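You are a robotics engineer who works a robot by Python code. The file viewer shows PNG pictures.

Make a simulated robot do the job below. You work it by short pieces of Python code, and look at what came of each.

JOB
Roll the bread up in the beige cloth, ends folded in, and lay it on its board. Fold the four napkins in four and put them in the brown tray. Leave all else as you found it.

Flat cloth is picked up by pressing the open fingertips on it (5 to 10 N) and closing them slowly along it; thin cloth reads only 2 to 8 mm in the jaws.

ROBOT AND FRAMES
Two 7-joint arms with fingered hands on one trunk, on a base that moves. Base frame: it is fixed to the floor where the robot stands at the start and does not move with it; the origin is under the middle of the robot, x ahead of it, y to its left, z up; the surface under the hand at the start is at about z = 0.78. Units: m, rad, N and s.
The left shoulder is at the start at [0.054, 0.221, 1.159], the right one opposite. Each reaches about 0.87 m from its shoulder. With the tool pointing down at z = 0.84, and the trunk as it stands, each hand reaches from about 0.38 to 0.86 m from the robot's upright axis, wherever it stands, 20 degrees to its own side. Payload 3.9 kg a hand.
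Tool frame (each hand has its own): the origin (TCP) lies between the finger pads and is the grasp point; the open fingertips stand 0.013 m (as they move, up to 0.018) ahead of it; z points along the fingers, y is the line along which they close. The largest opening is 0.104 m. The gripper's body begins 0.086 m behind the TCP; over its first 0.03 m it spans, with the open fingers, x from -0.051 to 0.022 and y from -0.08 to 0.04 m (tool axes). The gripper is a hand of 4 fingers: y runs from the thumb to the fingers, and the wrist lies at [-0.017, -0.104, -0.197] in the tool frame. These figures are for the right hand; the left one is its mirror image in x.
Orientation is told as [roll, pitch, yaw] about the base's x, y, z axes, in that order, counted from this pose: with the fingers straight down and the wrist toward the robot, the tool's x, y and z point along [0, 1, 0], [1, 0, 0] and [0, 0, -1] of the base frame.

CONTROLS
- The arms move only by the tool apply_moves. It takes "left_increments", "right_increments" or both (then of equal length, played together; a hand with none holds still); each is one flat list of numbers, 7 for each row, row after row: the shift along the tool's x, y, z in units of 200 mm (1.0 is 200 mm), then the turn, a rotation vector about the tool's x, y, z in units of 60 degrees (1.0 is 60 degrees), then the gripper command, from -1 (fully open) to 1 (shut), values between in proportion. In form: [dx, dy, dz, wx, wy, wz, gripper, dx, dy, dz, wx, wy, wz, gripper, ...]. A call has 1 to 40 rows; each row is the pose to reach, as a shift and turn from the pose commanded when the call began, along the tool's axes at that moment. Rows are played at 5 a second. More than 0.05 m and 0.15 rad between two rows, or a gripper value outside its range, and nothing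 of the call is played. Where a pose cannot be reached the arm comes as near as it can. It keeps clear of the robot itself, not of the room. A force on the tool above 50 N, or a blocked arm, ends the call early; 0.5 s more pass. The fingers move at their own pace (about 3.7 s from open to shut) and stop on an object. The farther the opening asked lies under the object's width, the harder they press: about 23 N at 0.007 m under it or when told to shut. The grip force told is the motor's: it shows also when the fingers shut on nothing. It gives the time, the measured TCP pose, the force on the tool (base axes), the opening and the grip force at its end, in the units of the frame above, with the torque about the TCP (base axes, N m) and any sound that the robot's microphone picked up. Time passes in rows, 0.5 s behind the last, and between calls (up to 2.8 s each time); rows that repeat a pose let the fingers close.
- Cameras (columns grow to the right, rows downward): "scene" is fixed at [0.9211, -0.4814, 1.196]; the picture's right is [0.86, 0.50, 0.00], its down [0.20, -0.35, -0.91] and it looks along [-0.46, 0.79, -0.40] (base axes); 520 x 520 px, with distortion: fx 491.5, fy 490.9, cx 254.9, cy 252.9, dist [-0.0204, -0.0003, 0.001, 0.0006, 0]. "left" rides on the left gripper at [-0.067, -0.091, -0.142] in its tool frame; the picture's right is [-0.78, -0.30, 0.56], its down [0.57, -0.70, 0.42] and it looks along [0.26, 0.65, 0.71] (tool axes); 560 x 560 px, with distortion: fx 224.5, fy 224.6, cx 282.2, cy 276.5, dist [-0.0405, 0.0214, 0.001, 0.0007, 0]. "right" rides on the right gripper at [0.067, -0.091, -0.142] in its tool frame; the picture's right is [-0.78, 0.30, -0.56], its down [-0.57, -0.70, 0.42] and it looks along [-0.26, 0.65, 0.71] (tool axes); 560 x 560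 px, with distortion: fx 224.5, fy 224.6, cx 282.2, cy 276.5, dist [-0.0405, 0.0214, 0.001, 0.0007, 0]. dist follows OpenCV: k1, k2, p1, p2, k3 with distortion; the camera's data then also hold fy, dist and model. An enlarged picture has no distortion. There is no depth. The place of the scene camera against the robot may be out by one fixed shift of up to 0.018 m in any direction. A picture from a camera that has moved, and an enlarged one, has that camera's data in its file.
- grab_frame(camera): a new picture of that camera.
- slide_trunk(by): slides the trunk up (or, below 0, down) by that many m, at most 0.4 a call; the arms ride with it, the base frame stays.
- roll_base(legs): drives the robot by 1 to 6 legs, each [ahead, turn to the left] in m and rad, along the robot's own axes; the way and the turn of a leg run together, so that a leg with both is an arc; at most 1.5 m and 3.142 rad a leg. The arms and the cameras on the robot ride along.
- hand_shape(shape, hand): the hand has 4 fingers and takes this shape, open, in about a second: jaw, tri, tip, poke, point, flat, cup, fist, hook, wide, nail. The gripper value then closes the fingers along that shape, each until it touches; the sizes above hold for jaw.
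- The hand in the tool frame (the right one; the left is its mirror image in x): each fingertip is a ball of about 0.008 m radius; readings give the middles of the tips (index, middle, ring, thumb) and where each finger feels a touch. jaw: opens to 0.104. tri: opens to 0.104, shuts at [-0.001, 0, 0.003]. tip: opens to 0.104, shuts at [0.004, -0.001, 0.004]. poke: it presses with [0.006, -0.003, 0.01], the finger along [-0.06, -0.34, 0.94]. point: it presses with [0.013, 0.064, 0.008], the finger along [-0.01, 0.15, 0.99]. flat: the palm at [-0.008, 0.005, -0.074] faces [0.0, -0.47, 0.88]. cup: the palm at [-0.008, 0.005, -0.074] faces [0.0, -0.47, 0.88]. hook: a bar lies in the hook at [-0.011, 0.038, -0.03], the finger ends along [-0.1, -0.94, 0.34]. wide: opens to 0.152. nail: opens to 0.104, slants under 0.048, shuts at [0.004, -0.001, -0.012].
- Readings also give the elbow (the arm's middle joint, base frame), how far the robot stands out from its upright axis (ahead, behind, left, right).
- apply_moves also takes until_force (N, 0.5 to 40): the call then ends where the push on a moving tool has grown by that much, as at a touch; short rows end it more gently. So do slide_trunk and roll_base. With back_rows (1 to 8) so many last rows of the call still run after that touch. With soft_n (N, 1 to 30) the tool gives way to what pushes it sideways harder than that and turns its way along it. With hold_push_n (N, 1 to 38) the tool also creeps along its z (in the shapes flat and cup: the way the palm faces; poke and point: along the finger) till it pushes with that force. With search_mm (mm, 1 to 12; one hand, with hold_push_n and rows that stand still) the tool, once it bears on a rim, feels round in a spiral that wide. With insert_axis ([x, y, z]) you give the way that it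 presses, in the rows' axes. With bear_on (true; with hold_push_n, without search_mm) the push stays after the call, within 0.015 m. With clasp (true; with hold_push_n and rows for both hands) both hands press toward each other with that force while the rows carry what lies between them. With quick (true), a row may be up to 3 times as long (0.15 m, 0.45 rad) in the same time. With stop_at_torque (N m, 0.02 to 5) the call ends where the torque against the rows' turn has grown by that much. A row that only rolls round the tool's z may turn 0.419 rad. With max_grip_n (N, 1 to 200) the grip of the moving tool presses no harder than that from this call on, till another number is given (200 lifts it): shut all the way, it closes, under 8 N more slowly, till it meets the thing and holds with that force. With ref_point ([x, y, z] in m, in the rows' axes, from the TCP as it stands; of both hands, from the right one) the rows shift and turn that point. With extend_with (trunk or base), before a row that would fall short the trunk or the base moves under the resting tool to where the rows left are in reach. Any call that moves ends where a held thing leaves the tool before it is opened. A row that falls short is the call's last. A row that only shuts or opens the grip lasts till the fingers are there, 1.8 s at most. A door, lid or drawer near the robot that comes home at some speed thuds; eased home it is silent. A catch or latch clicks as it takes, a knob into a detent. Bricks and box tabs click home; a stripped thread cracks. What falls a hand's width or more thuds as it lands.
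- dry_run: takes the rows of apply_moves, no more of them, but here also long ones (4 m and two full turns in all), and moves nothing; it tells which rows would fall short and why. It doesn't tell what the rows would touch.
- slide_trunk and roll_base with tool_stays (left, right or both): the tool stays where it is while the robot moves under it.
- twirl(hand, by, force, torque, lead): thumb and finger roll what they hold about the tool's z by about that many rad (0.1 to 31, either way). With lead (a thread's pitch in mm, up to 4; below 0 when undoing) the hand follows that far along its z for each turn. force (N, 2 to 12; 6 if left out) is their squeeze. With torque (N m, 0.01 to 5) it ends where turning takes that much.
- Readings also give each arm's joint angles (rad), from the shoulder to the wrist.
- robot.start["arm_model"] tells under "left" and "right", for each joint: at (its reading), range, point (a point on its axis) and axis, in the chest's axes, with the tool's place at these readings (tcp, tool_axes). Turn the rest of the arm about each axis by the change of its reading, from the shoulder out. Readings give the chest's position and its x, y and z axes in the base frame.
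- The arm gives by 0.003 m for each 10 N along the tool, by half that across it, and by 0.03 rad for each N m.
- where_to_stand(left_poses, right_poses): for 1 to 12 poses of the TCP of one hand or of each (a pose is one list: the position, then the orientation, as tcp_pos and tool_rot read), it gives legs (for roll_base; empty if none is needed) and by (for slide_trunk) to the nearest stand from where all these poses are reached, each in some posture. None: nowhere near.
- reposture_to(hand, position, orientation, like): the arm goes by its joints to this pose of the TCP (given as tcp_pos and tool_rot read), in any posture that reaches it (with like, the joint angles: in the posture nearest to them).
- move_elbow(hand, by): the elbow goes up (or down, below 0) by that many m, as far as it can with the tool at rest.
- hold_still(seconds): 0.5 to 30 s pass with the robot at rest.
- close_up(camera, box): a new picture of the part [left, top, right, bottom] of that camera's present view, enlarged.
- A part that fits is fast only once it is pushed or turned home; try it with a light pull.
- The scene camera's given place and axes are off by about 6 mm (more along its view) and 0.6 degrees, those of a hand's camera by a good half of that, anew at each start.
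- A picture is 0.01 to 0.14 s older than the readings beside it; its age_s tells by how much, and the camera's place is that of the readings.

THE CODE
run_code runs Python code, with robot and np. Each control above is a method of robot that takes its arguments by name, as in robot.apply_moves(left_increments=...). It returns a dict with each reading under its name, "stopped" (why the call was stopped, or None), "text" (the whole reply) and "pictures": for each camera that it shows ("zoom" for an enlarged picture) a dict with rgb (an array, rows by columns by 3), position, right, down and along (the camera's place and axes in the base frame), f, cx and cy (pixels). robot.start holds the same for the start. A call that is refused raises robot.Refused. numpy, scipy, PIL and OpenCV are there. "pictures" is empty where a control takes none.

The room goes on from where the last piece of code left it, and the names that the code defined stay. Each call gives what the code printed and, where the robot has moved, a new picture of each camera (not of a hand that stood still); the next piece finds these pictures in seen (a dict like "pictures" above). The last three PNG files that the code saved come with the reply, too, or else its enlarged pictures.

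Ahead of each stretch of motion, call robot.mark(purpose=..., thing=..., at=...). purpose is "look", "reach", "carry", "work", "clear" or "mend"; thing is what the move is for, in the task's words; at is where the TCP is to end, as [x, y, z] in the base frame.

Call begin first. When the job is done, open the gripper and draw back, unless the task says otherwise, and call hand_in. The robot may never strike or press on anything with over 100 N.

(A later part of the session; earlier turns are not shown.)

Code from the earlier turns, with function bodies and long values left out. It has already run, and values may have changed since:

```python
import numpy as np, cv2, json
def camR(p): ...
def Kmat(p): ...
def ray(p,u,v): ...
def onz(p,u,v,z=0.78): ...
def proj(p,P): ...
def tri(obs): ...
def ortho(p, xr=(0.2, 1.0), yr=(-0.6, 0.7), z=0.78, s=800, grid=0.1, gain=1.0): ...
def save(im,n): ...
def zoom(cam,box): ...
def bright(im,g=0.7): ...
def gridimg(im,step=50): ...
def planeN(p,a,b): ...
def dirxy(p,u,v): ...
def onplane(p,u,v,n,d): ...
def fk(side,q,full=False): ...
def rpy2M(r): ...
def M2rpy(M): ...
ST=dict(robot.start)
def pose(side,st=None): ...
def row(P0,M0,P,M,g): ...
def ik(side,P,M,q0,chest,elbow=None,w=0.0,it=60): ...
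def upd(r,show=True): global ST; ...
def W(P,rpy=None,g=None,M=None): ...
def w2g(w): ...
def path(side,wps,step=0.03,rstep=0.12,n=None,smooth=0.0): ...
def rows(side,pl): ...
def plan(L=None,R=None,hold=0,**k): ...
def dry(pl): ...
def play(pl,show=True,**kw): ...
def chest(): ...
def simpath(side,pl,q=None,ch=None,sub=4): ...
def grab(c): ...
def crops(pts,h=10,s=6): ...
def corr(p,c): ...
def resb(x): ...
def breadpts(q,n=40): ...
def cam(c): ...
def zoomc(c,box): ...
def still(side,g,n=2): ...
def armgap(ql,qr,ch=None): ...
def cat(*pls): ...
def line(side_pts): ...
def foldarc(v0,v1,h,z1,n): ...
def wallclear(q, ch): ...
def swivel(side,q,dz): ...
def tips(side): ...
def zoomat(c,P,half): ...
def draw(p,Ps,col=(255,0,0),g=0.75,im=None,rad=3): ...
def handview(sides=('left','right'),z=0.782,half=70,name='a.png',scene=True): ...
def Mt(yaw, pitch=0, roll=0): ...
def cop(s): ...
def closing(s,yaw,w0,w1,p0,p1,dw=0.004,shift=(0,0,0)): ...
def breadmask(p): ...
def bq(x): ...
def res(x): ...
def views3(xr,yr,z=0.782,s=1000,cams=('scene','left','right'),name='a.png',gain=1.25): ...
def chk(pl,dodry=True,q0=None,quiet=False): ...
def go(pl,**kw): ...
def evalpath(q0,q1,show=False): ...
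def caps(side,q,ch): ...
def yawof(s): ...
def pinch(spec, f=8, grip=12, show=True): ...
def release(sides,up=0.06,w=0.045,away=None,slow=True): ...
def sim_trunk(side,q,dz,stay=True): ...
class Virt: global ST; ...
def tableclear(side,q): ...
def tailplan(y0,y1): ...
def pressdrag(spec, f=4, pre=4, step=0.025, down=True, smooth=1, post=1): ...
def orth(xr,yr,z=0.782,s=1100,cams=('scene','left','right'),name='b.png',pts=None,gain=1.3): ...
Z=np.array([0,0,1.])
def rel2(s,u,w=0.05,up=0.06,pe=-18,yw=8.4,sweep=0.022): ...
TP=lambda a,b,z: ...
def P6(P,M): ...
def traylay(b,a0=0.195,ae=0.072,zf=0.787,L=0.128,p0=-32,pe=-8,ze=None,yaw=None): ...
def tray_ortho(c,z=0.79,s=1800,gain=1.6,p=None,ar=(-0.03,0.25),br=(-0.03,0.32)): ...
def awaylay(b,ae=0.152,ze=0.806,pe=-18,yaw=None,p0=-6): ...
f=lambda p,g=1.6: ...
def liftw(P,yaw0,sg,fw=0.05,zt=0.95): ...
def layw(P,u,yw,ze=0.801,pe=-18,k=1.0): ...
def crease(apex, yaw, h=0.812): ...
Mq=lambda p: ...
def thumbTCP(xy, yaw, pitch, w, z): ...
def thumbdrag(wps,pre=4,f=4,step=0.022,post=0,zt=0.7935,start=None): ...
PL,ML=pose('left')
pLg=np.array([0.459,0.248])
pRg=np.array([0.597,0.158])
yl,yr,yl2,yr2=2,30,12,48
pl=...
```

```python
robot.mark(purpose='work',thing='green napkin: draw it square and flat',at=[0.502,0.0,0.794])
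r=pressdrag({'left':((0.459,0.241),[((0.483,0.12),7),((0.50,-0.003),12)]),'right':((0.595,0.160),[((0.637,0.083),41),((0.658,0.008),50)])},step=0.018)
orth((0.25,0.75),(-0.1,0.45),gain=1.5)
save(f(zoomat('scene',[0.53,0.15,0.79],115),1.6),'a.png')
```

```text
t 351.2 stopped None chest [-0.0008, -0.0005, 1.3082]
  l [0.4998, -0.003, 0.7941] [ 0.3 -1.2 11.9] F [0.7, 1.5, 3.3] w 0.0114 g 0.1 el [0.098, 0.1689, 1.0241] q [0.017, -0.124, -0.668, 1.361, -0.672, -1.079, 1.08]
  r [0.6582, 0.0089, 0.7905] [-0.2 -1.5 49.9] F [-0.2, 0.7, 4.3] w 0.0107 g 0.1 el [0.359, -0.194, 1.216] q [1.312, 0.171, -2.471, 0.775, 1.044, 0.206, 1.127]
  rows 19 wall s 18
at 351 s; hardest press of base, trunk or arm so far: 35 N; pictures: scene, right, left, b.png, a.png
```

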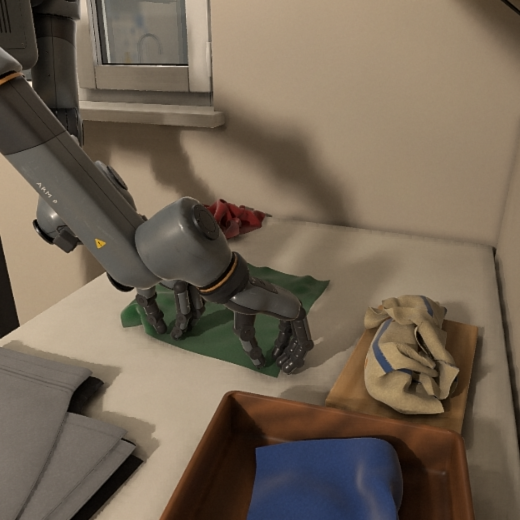

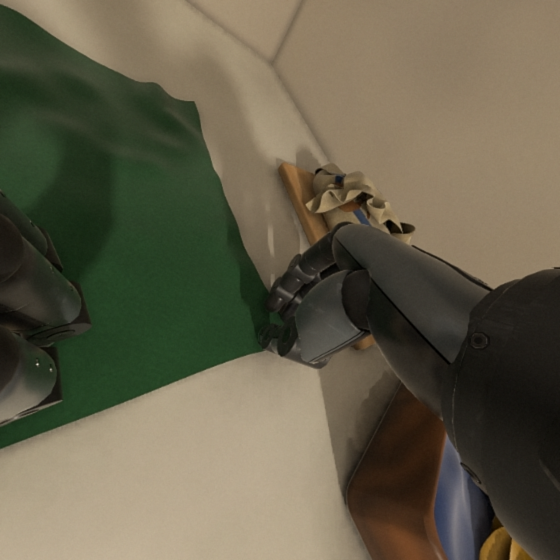

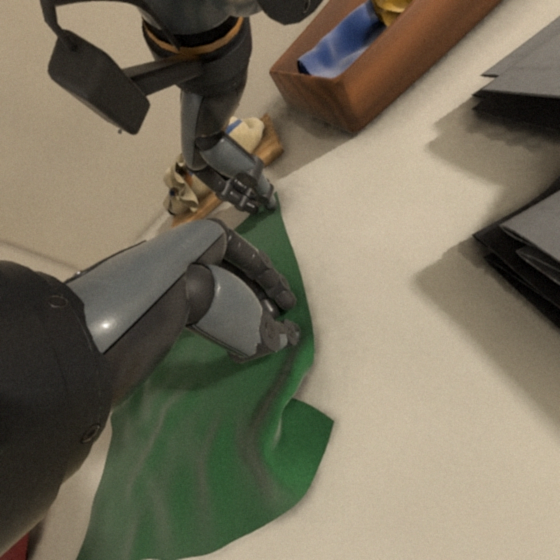

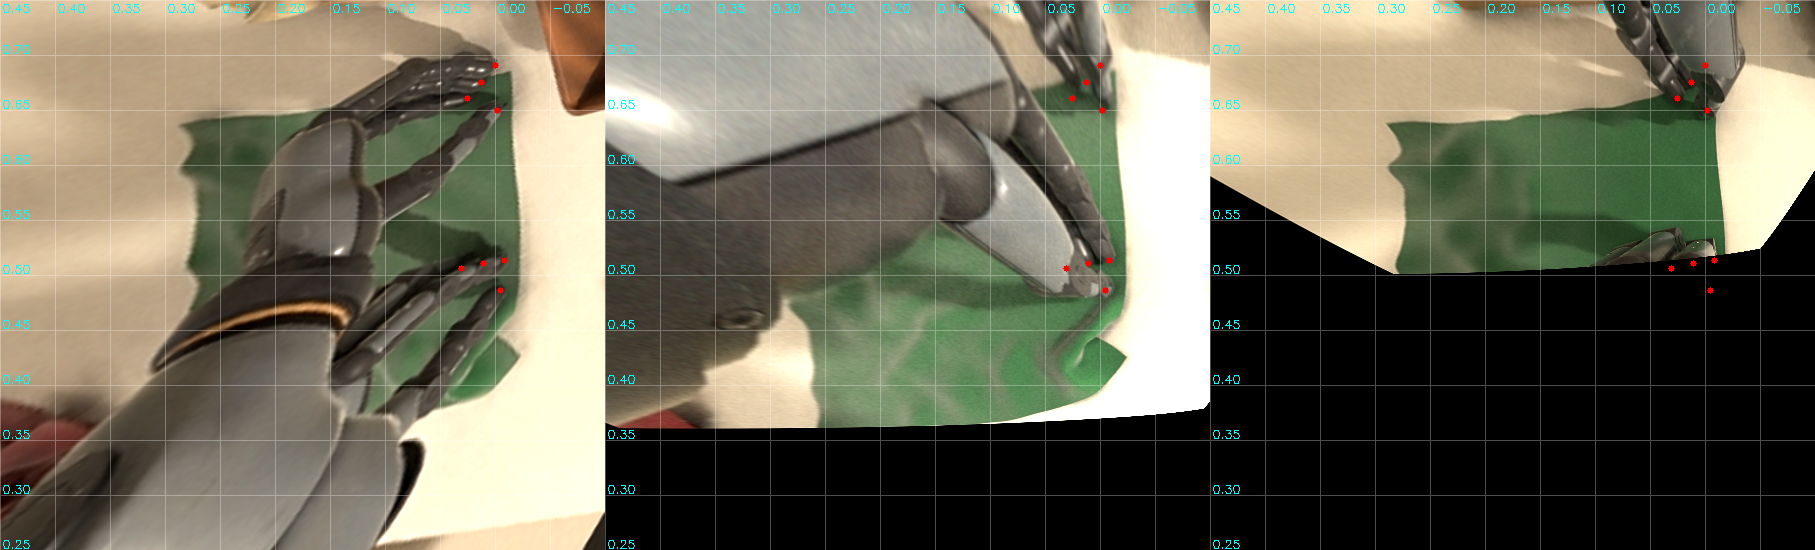

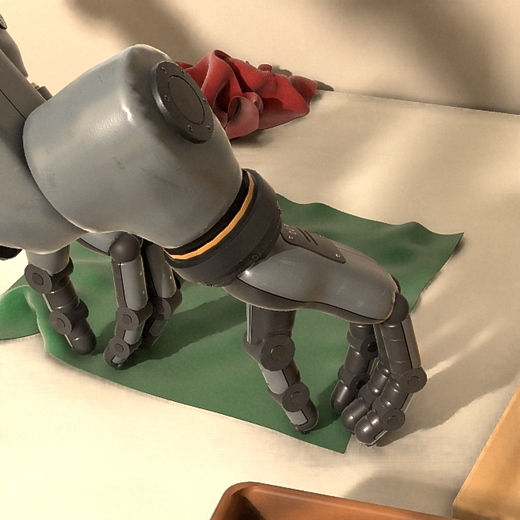

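```python
PL,ML=pose('left'); PR,MR=pose('right')
aL=np.array([0.497,0.23]); aR=np.array([0.526,0.024]); ywL,ywR=7,6.5; gw=w2g(0.054)
robot.mark(purpose='reach',thing='green napkin, middle line',at=[*aL,0.803])
pl=plan(L=[W(PL+[0,0,0.028]),W([0.495,0.13,0.845],M=Mt(9,-1),g=0.3),W([*aL,0.83],M=Mt(ywL,-0.6),g=gw),W([*aL,0.805])],R=[W(PR+[0,0,0.028]),W([0.61,0.0,0.84],M=Mt(33,-1),g=0.4),W([*aR,0.83],M=Mt(ywR+2,-0.6),g=gw),W([*aR,0.805],M=Mt(ywR,-0.6))],step=0.028,smooth=1)
Q=chk(pl); print(Q['gaps'])
r=go(pl)
orth((0.27,0.75),(-0.1,0.4),gain=1.5)
```

```text
left err 0.0000 margin [0.99 0.28 1.9  0.68 2.21 0.87 1.98] elbow [0.047 0.287 1.026] q [-0.16  0.26 -0.35  1.76 -0.15 -0.95  0.58] wall,sill [0.141 0.086]
  right err 0.0000 margin [1.61 0.66 0.2  0.88 1.84 0.99 1.3 ] elbow [ 0.307 -0.3    1.145] q [ 0.88  0.49 -1.65  1.52  0.17 -1.02  1.71] 
  gap (0.01, 8, 8) row 7 of 11
  dry: every row is in reach
[0.025, 0.027, 0.032, 0.039, 0.026, 0.016, 0.01, 0.011, 0.018, 0.026, 0.029]
  left err 0.0000 margin [0.99 0.28 1.9  0.68 2.21 0.87 1.98] elbow [0.047 0.287 1.026] q [-0.16  0.26 -0.35  1.76 -0.15 -0.95  0.58] wall,sill [0.141 0.086]
  right err 0.0000 margin [1.61 0.66 0.2  0.88 1.84 0.99 1.3 ] elbow [ 0.307 -0.3    1.145] q [ 0.88  0.49 -1.65  1.52  0.17 -1.02  1.71] 
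  gap (0.01, 8, 8) row 7 of 11
  dry: every row is in reach
Traceback (most recent call last):
  File "code167", line 6, in <module>
    r=go(pl)
  File "code50", line 21, in go
    if not Q['ok']: raise RuntimeError('check failed; not moved')
                    ^^^^^^^^^^^^^^^^^^^^^^^^^^^^^^^^^^^^^^^^^^^^^
RuntimeError: check failed; not moved
at 351 s; hardest press of base, trunk or arm so far: 35 N; pictures: scene
```

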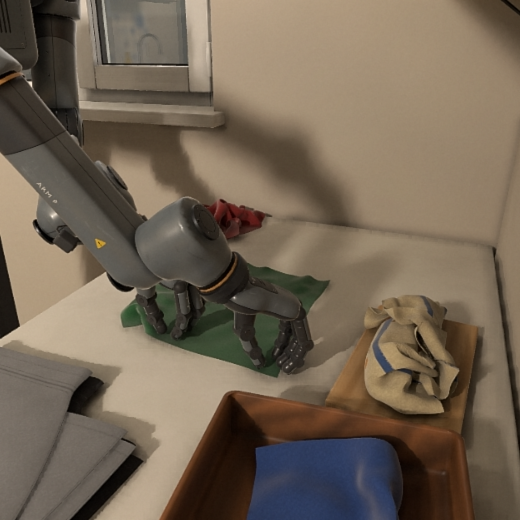

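```python
pl=plan(L=[W(PL+[0,0,0.028]),W([0.495,0.13,0.845],M=Mt(7,-1),g=0.3),W([*aL,0.83],M=Mt(ywL,-0.6),g=gw),W([*aL,0.805])],R=[W(PR+[0,0,0.028]),W([0.63,-0.025,0.845],M=Mt(38,-1),g=0.5),W([0.56,-0.005,0.84],M=Mt(18,-1),g=0.1),W([*aR,0.825],M=Mt(ywR+1,-0.6),g=gw),W([*aR,0.805],M=Mt(ywR,-0.6))],step=0.028,smooth=1)
Q=chk(pl); print(Q['gaps'])
r=go(pl)
orth((0.27,0.75),(-0.1,0.4),gain=1.5)
```

```text
left err 0.0000 margin [0.99 0.28 1.9  0.67 2.21 0.87 1.98] elbow [0.047 0.287 1.026] q [-0.16  0.26 -0.35  1.76 -0.15 -0.95  0.58] wall,sill [0.141 0.086]
  right err 0.0000 margin [1.61 0.66 0.2  0.88 1.85 0.99 1.3 ] elbow [ 0.306 -0.3    1.144] q [ 0.88  0.49 -1.64  1.52  0.17 -1.02  1.7 ] 
  gap (0.026, 5, 8) row 1 of 11
  dry: every row is in reach
[0.026, 0.035, 0.049, 0.049, 0.04, 0.032, 0.028, 0.028, 0.028, 0.028, 0.029]
t 353.8 stopped None chest [0.0004, -0.0001, 1.3083]
  l [0.4966, 0.2306, 0.801] [-0.4 -1.   7.1] F [0.4, 0.1, 0.3] w 0.0514 g 0.0 el [0.0649, 0.3542, 1.0491] q [-0.101, 0.524, -0.543, 1.77, -0.105, -0.918, 0.88]
  r [0.526, 0.0229, 0.8031] [ 0.1 -0.6  6.6] F [0.2, -0.2, -0.1] w 0.0533 g 0.1 el [0.306, -0.3008, 1.143] q [0.873, 0.49, -1.644, 1.517, 0.164, -1.011, 1.702]
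  rows 11 wall s 5
at 354 s; hardest press of base, trunk or arm so far: 35 N; pictures: scene, right, left, b.png
```

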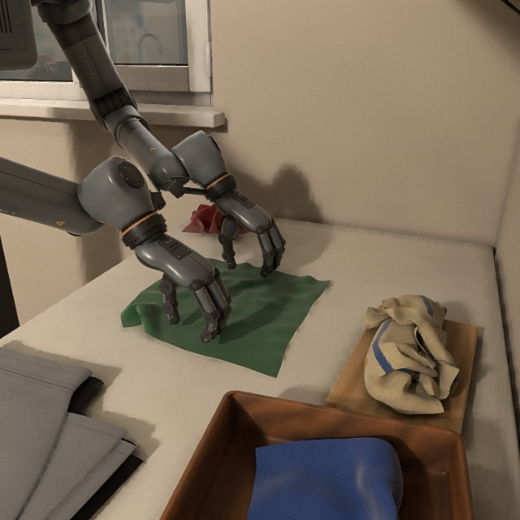

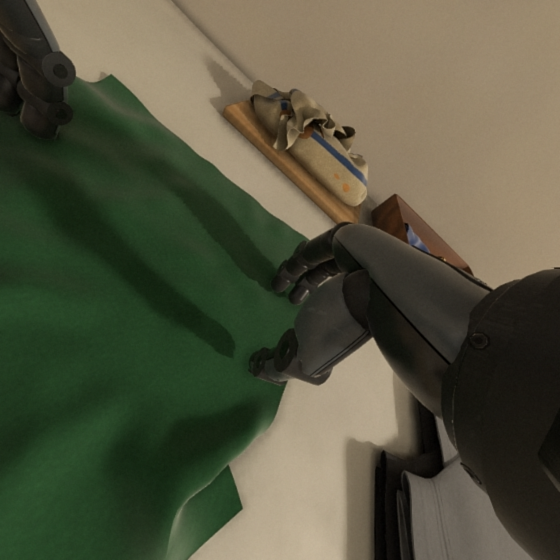

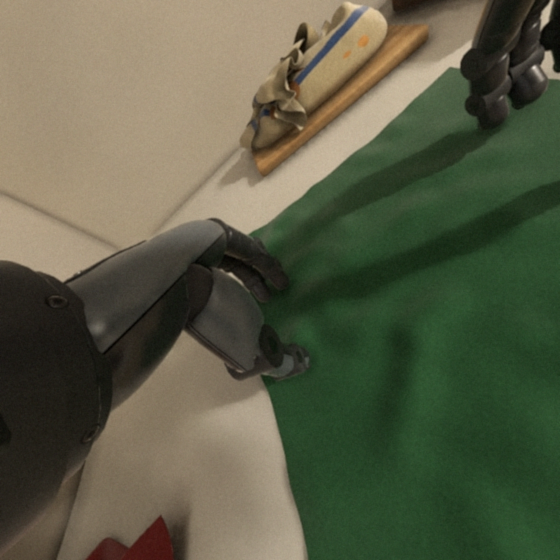

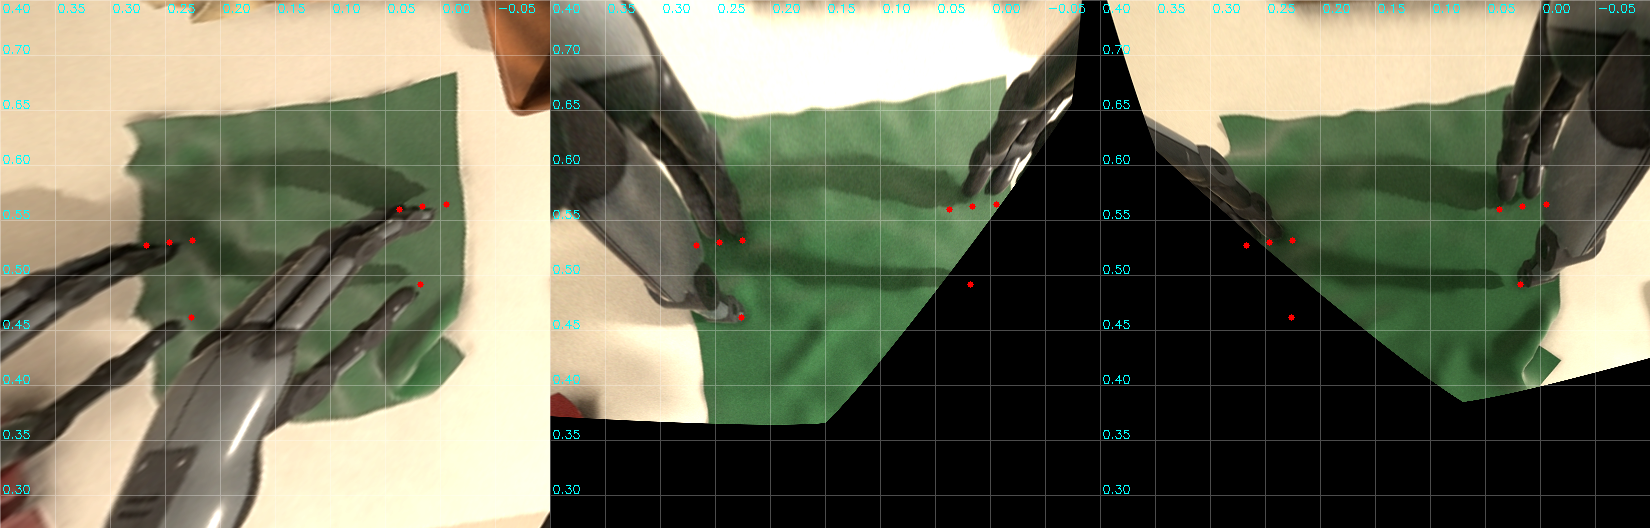

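```python
print(wallclear(ST['left_joint angles'],chest()))
robot.mark(purpose='work',thing='green napkin: pinch the middle line',at=[*aL,0.794])
r=pinch({'left':dict(off=(0.001,-0.002),yaw=ywL,p=(0.0,-0.8,-1.7)),'right':dict(off=(0.0,0.001),yaw=ywR,p=(-0.4,-1.2,-2.1))},f=8,grip=12)
orth((0.27,0.75),(-0.1,0.4),gain=1.5)
save(np.hstack([f(zoomat('scene',pose('right')[0],40)),f(zoomat('scene',pose('left')[0],40)),f(zoomat('left',pose('left')[0],80))[20:540]]),'a.png')
```

```text
(0.076, 0.022)
t 358.1 stopped None chest [-0.0022, -0.0005, 1.3083]
  l [0.4986, 0.227, 0.7913] [-0.1 -2.1  6.9] F [1.6, 0.7, 8.7] w 0.01 g 12.7 el [0.0671, 0.3483, 1.046] q [-0.094, 0.499, -0.552, 1.719, -0.148, -0.878, 0.895]
  r [0.5262, 0.025, 0.7914] [ 0.  -2.6  6.7] F [0.2, 0.2, 10.0] w 0.0094 g 12.0 el [0.3, -0.295, 1.1339] q [0.841, 0.461, -1.651, 1.461, 0.093, -0.988, 1.733]
  rows 19 wall s 19
left cop [-0.0089 -0.0026] [[-0.0076, 0.0102, 0.0028], [0.0105, 0.0104, 0.0029], [0.0302, 0.0084, 0.0009], [-0.0013, -0.0062, -0.0003]]
right cop [0.0085 0.0032] [[0.0081, 0.01, 0.0031], [-0.0109, 0.0117, 0.0028], [-0.0303, 0.0088, 0.0001], [0.0009, -0.005, -0.0003]]
at 358 s; hardest press of base, trunk or arm so far: 35 N; pictures: scene, right, left, b.png, a.png
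```

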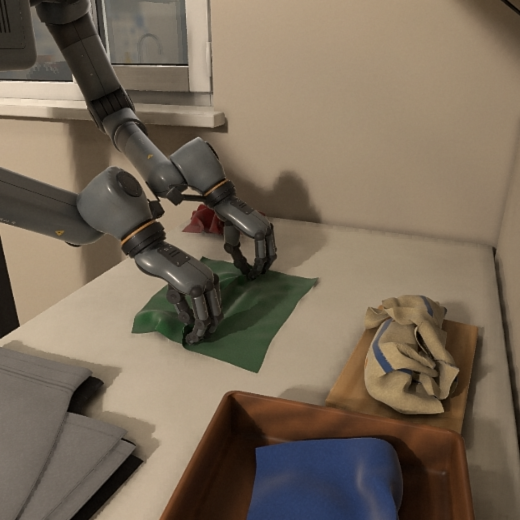

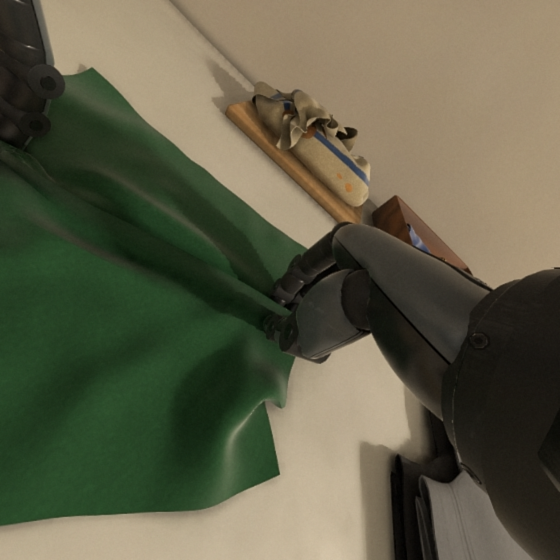

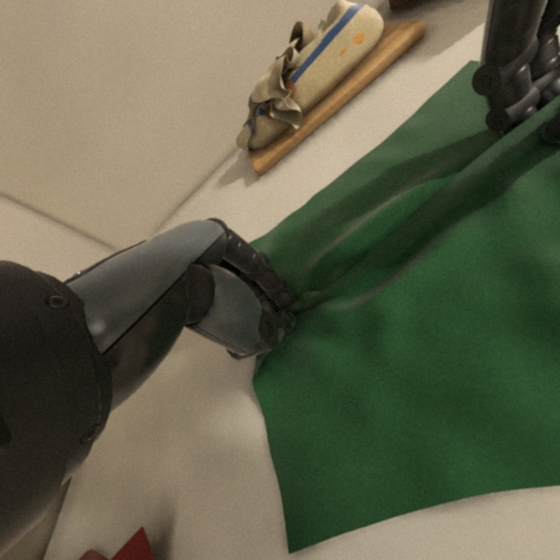

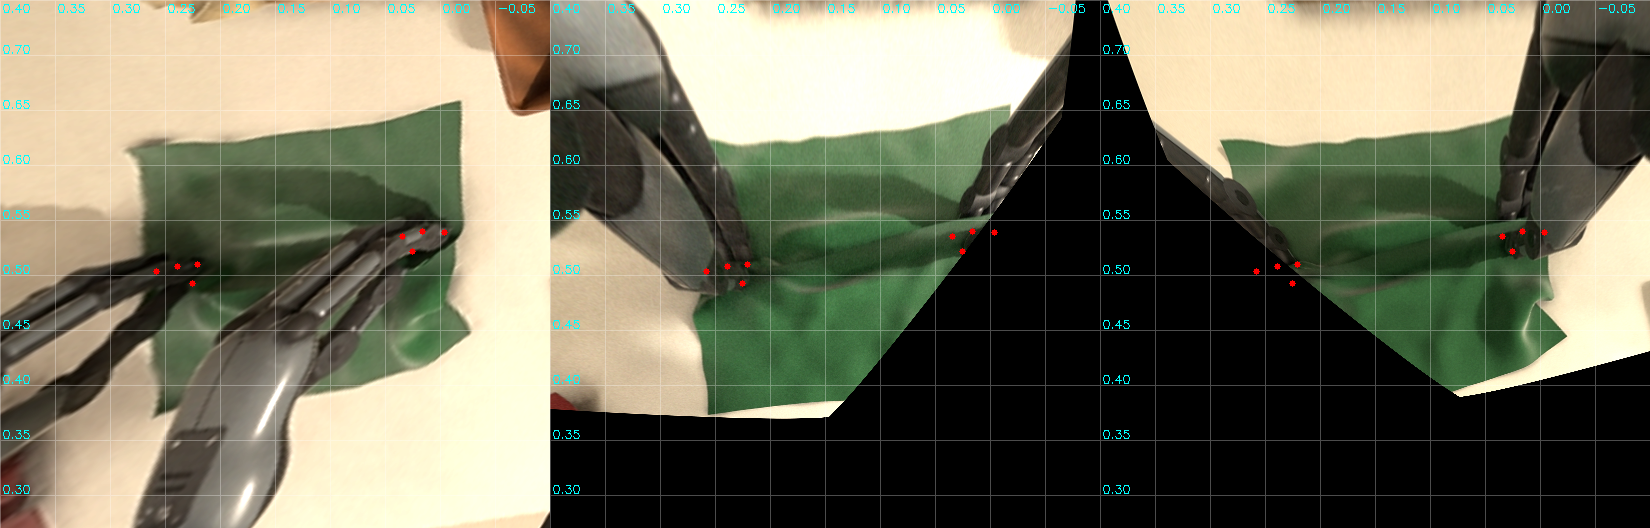

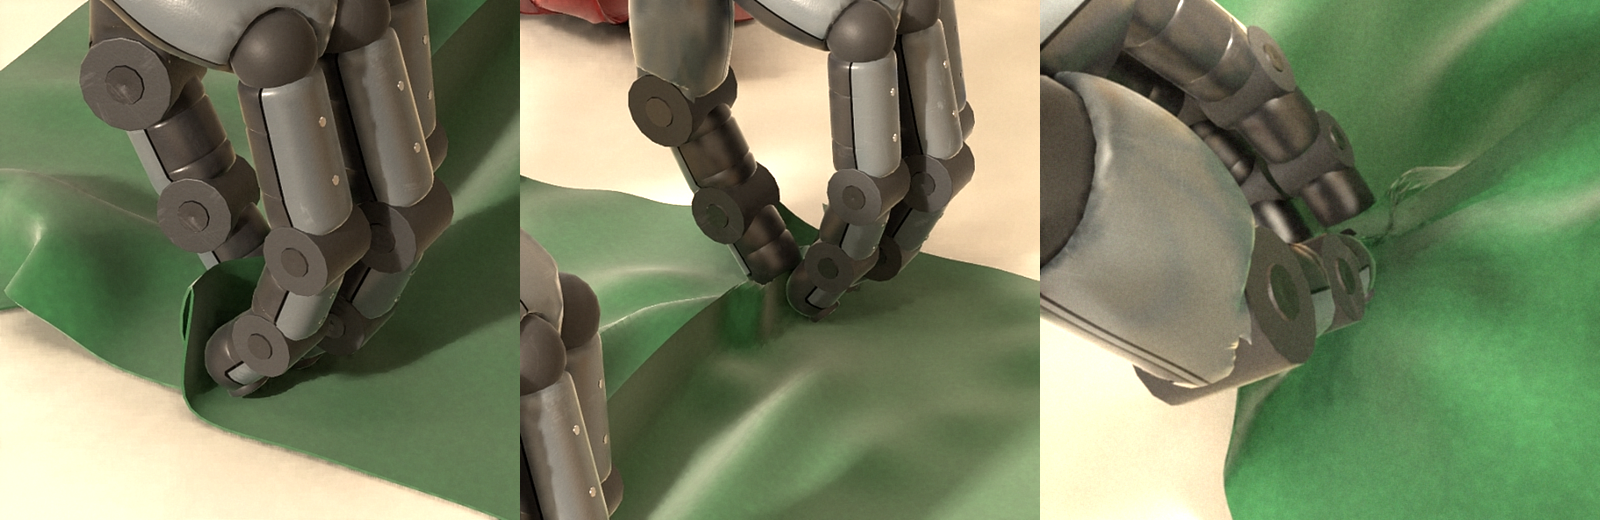

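```python
PL,ML=pose('left'); PR,MR=pose('right'); yw=8
u=np.array([np.cos(np.radians(yw)),np.sin(np.radians(yw)),0]); v=np.array([-u[1],u[0],0]); sh=-0.03*v
def liftw(P,yaw0,sg,fw=0.08,zt=0.955):
    q=lambda d,z:np.r_[(P+d)[:2],z]
    return [W(q(0*u,0.815)),W(q(0.1*fw*u+0.3*sh+sg*0.001*v,0.885),M=Mt((yaw0+yw+2)/2,-2)),W(q(0.45*fw*u+0.7*sh+sg*0.002*v,zt-0.012),M=Mt(yw+2,-2)),W(q(fw*u+sh+sg*0.002*v,zt),M=Mt(yw+2,-3))]
pl=plan(L=liftw(PL,ywL,1),R=liftw(PR,ywR,-1),step=0.02,smooth=1)
Q=chk(pl)
robot.mark(purpose='work',thing='green napkin: first fold',at=list(pl['left'][-1][0]))
if not Q['ok']:
    q=swivel('left',ST['left_joint angles'],-0.015); chk(pl,q0={'left':q})
else:
    r=go(pl,max_grip_n=16)
    print(ST['left_fingertips'],ST['right_fingertips'])
    C=(pose('left')[0]+pose('right')[0])/2-[0,0,0.07]
    save(f(zoomat('scene',C,110)),'a.png')
```

```text
left err 0.0000 margin [1.06 0.9  2.02 0.51 2.74 0.68 2.12] elbow [0.159 0.346 1.06 ] q [ 0.21  0.5  -0.46  1.89  0.06 -1.32  0.81] wall,sill [0.072 0.02 ]
  right err 0.0000 margin [1.87 0.9  0.93 0.71 2.39 0.9  1.29] elbow [ 0.337 -0.332  1.224] q [ 1.1   0.67 -1.48  1.69  0.48 -1.04  1.43] 
  gap (0.026, 8, 8) row 1 of 11
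  dry: every row is in reach
t 361.4 stopped None chest [0.0004, 0.0001, 1.3082]
  l [0.5828, 0.2118, 0.9474] [ 0.2 -2.2 10.2] F [0.4, -1.3, 0.7] w 0.0023 g 16.5 el [0.1599, 0.345, 1.059] q [0.208, 0.494, -0.463, 1.876, 0.059, -1.318, 0.808]
  r [0.6113, 0.0043, 0.9487] [-0.4 -2.5  9.7] F [-0.1, 1.4, -0.1] w 0.0053 g 15.9 el [0.3391, -0.3291, 1.2199] q [1.093, 0.663, -1.478, 1.681, 0.473, -1.044, 1.429]
  rows 11 wall s 16
[[-0.008, 0.0103, 0.0044], [0.0109, 0.0091, 0.0035], [0.0305, 0.0028, 0.0007], [-0.001, -0.0051, 0.0013]] [[0.0073, 0.0095, 0.0043], [-0.0108, 0.011, 0.0041], [-0.0297, 0.0046, -0.0005], [0.0018, -0.0049, 0.001]]
at 362 s; hardest press of base, trunk or arm so far: 35 N; pictures: scene, right, left, a.png
```

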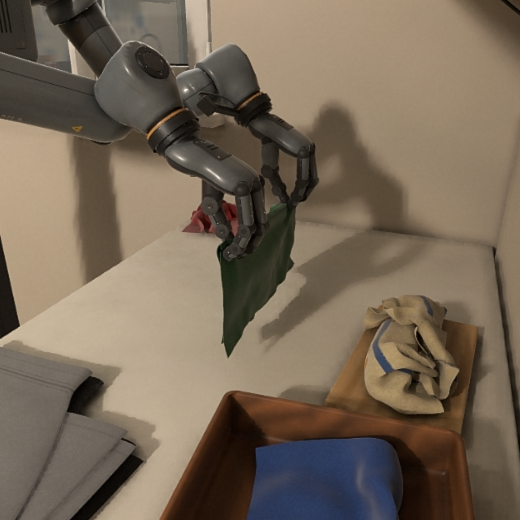

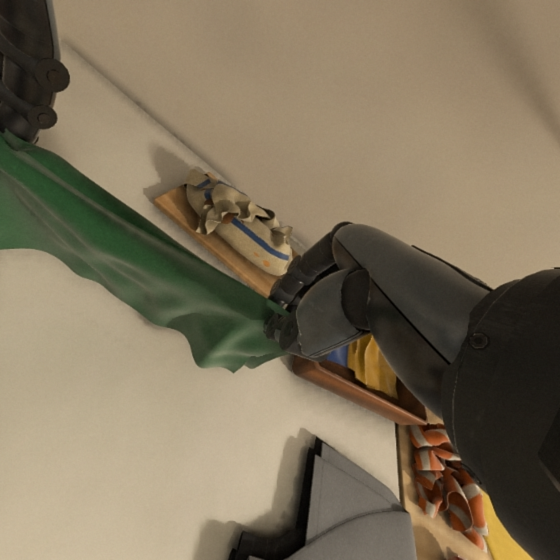

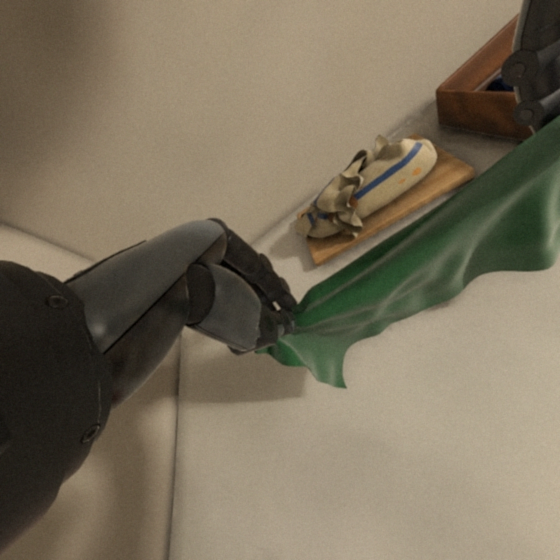

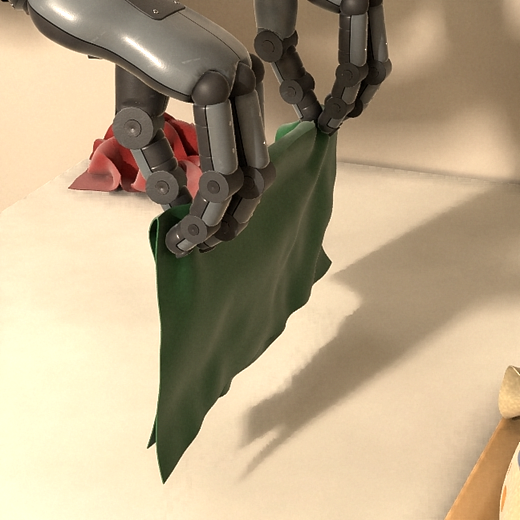

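```python
PR=pose('right')[0]; PL=pose('left')[0]
ps=zoomat('scene',PR+[0,-0.04,-0.08],60); pr=zoomat('right',PR+[0,-0.03,-0.10],60); pq=zoomat('left',PR+[0,-0.03,-0.11],60)
save(np.hstack([f(ps,1.8),f(pr,1.8)[20:540],f(pq,1.8)[20:540]]),'a.png')
ps2=zoomat('scene',PL+[0,0.04,-0.08],50); pl2_=zoomat('left',PL+[0,0.04,-0.1],60); pr2=zoomat('right',PL+[0,0.03,-0.12],60)
save(np.hstack([f(ps2,1.8),f(pl2_,1.8)[20:540],f(pr2,1.8)[20:540]]),'b.png')
```

```text
at 363 s; hardest press of base, trunk or arm so far: 35 N; pictures: a.png, b.png
```

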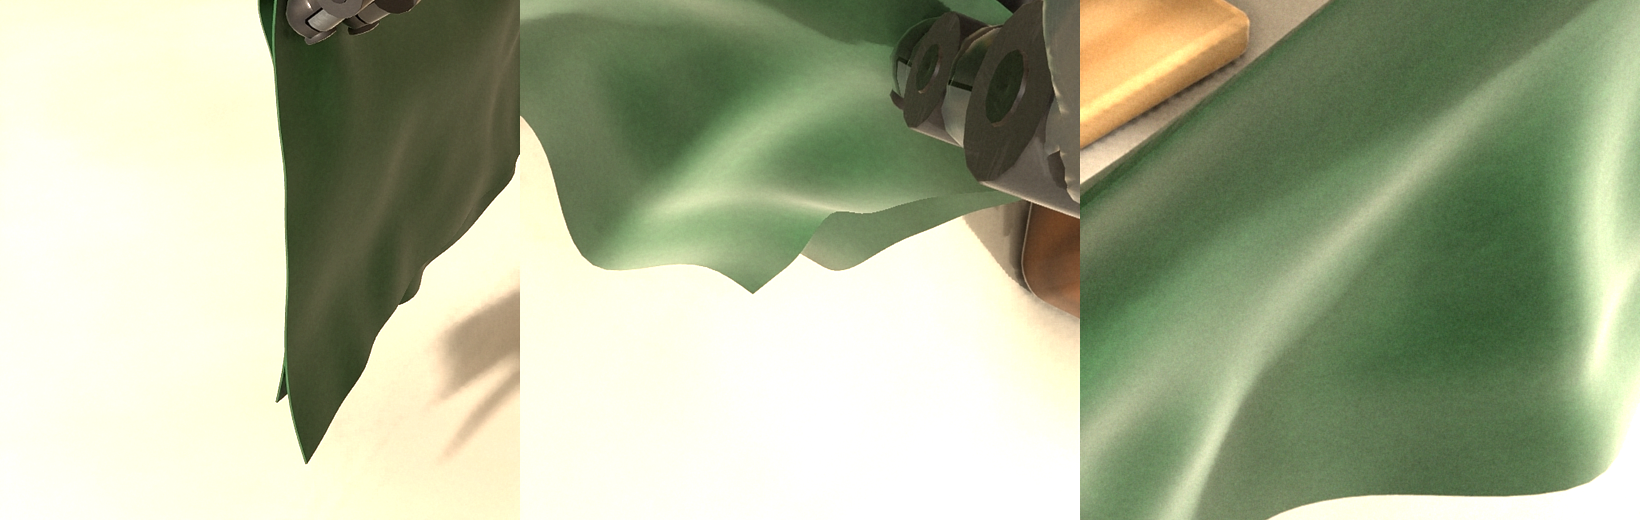

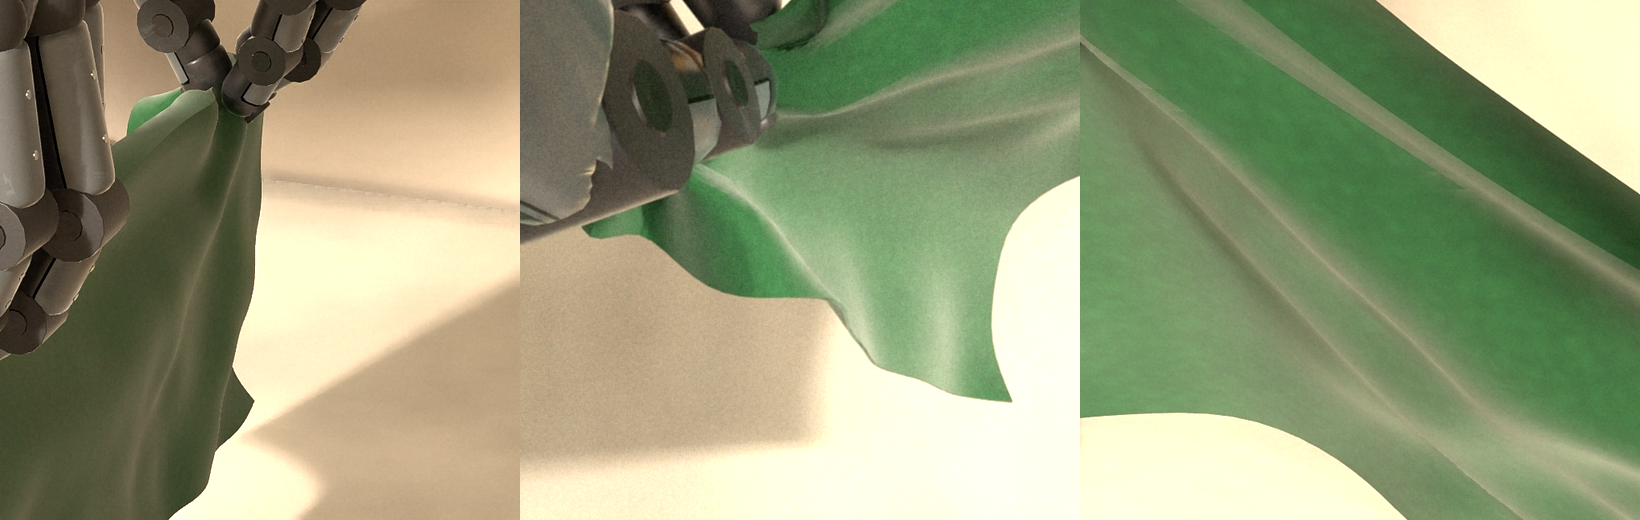

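```python
X,e=tri([(ps,277,402),(pr,753-520,293+20)]); print('near R',X-PR,e)
d=ray(ps,306,463); p0=np.array(ps['position'])
for t in np.linspace(0.66,0.70,5):
    Y=p0+d*t; print((Y-PR).round(3),proj(pr,Y).round(0))
def layw(P,u,yw,sg,ze=0.803,pe=-28,k=1.0):
    q=lambda a,z:np.r_[(P+k*a*u-sg*0.0015*v)[:2],z]
    return [W(q(-0.005,0.918),M=Mt(yw,-5)),W(q(-0.055,0.895),M=Mt(yw,-10)),W(q(-0.11,0.857),M=Mt(yw,-17)),W(q(-0.15,0.82),M=Mt(yw,pe+3)),W(q(-0.175,ze),M=Mt(yw,pe))]
pl=plan(L=layw(PL,u,yw,1),R=layw(PR,u,yw,-1),step=0.018,smooth=1); Q=chk(pl); print(min(tableclear('left',q) for q in Q['left']),min(tableclear('right',q) for q in Q['right']))
```

```text
near R [-0.0012 -0.0325 -0.1325] [array([ 0.3, -0. ]), array([0. , 0.3])]
[ 0.01  -0.034 -0.15 ] [233. 292.]
[ 0.005 -0.027 -0.155] [197. 295.]
[ 0.001 -0.021 -0.161] [161. 298.]
[-0.004 -0.014 -0.167] [125. 301.]
[-0.008 -0.007 -0.173] [ 89. 304.]
  left err 0.0000 margin [0.64 0.78 1.99 0.56 1.42 0.77 1.19] elbow [-0.06   0.312  1.062] q [-0.52  0.39 -0.53  1.71 -1.45 -0.53  1.82] wall,sill [0.082 0.028]
  right err 0.0000 margin [1.74 1.03 0.79 0.73 2.13 0.77 0.87] elbow [ 0.234 -0.356  1.103] q [ 0.59  0.63 -1.78  1.63 -0.73 -1.24  2.13] 
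  gap (0.028, 8, 8) row 3 of 14
  dry: every row is in reach
0.052 0.014
at 363 s; hardest press of base, trunk or arm so far: 35 N; pictures: scene
```

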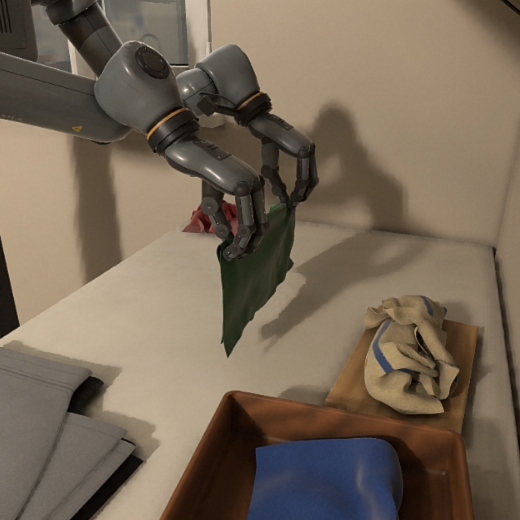

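```python
pl=plan(L=layw(PL,u,yw,1,pe=-25),R=layw(PR,u,yw,-1,pe=-25),step=0.018,smooth=1)
r=go(pl)
orth((0.3,0.7),(-0.15,0.35),gain=1.5)
C=(pose('left')[0]+pose('right')[0])/2+[0.05,0,0]
save(f(zoomat('scene',C,100)),'a.png')
```

```text
t 366.5 stopped None chest [0.0005, -0.0, 1.3079]
  l [0.4095, 0.186, 0.8027] [  0.2 -25.    7.8] F [0.4, -0.6, 1.2] w 0.0025 g 16.4 el [-0.0599, 0.309, 1.0611] q [-0.515, 0.386, -0.538, 1.744, -1.295, -0.539, 1.66]
  r [0.437, -0.0186, 0.8036] [  0.  -24.7   8.1] F [0.3, 0.9, 0.2] w 0.0053 g 16.0 el [0.2331, -0.3601, 1.1049] q [0.59, 0.646, -1.754, 1.672, -0.67, -1.21, 2.075]
  rows 14 wall s 18
at 367 s; hardest press of base, trunk or arm so far: 35 N; pictures: scene, right, left, b.png, a.png
```

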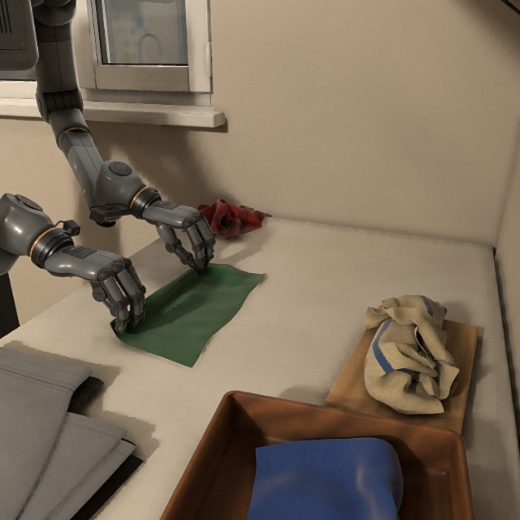

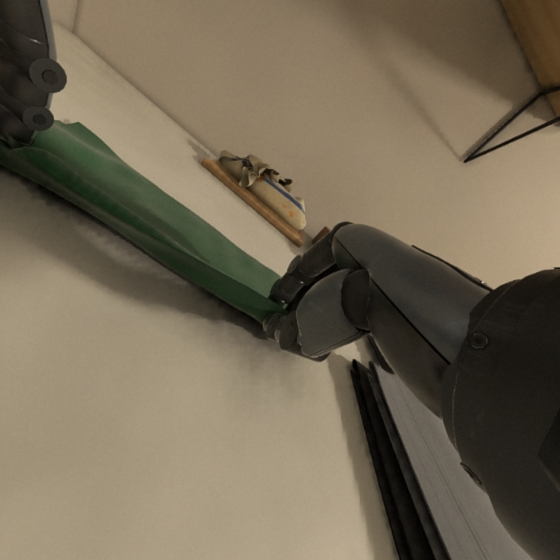

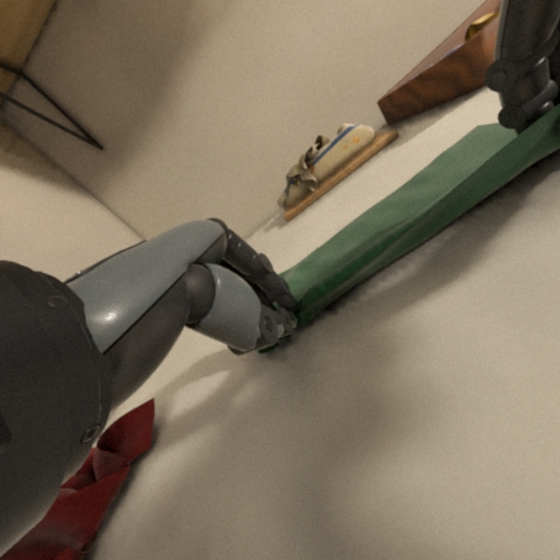

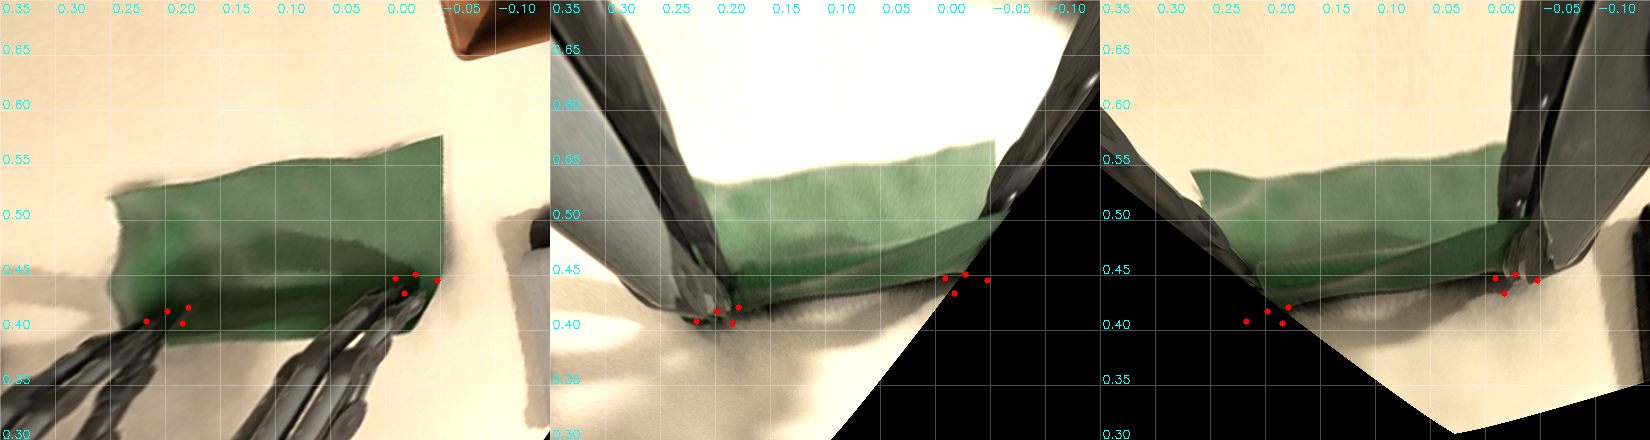

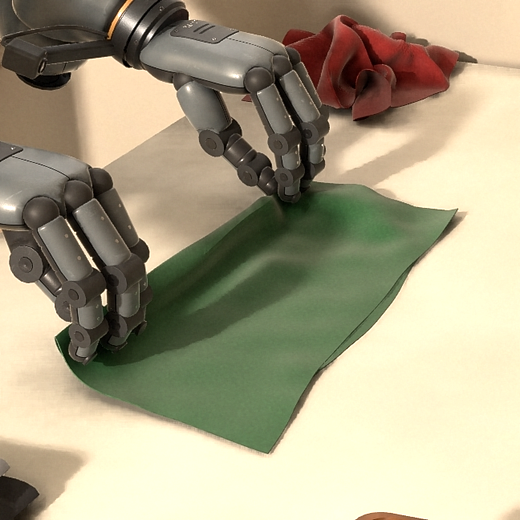

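```python
save(np.hstack([f(zoomat('scene',[0.49,0.22,0.79],40),1.8),f(zoomat('right',[0.50,0.22,0.79],45),1.8)[20:540],f(zoomat('scene',[0.52,-0.03,0.79],45),1.8)]),'a.png')
```

```text
at 367 s; hardest press of base, trunk or arm so far: 35 N; pictures: a.png
```

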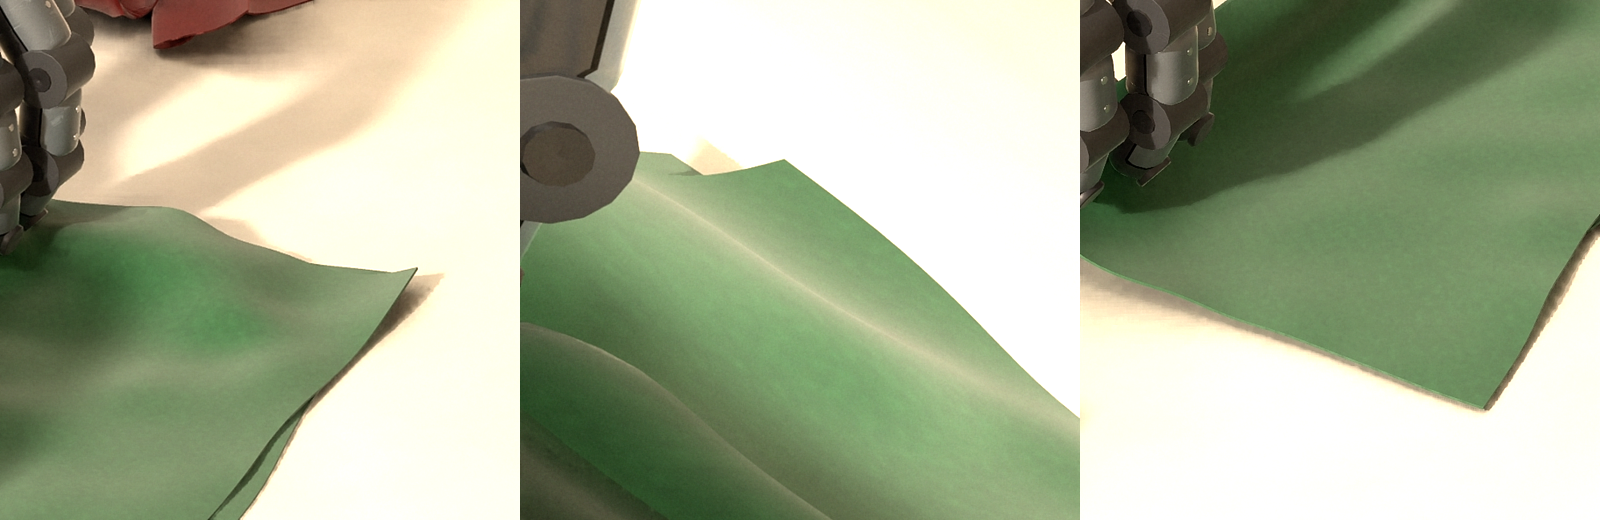

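```python
def rel3(s,u,yw,pe=-25):
    P,M=pose(s); q=lambda a,z:np.r_[(P+a*u)[:2],z]
    return [(q(-0.003,P[2]),M,w2g(0.012)),(q(-0.008,0.8035),Mt(yw,pe*0.8),w2g(0.02)),(q(-0.014,0.8025),Mt(yw,pe*0.55),w2g(0.028)),(q(-0.022,0.801),Mt(yw,pe*0.3),w2g(0.035)),(q(-0.031,0.7995),Mt(yw,-2),w2g(0.04)),(q(-0.040,0.798),Mt(yw,0),w2g(0.04)),(q(-0.046,0.797),Mt(yw,0),w2g(0.04)),(q(-0.048,0.803),Mt(yw,0),w2g(0.04)),(q(-0.046,0.825),Mt(yw,-1),w2g(0.045)),(q(-0.036,0.85),Mt(yw,-2),w2g(0.05))]
pl={s:rel3(s,u,yw) for s in('left','right')}
robot.mark(purpose='clear',thing='green napkin',at=list(pl['left'][-1][0]))
r=go(pl)
orth((0.3,0.7),(-0.15,0.35),gain=1.5)
save(np.hstack([f(zoomat('scene',[0.48,0.08,0.79],95),1.6),f(zoomat('scene',[0.49,-0.03,0.79],50),1.6),f(zoomat('scene',[0.46,0.2,0.79],45),1.6)]),'a.png')
```

```text
t 369.1 stopped None chest [0.0, 0.0, 1.3072]
  l [0.3739, 0.1817, 0.8499] [-0.2 -2.2  8.2] F [0.0, 0.3, 0.5] w 0.049 g 0.1 el [-0.046, 0.34, 1.0659] q [-0.466, 0.499, -0.627, 2.166, -0.419, -1.037, 0.949]
  r [0.4017, -0.0238, 0.85] [ 0.1 -1.9  8.2] F [0.2, -0.4, 0.0] w 0.049 g 0.1 el [0.2561, -0.386, 1.146] q [0.707, 0.782, -1.676, 2.058, -0.087, -1.257, 1.752]
  rows 10 wall s 8
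at 369 s; hardest press of base, trunk or arm so far: 35 N; pictures: scene, right, left, b.png, a.png
```

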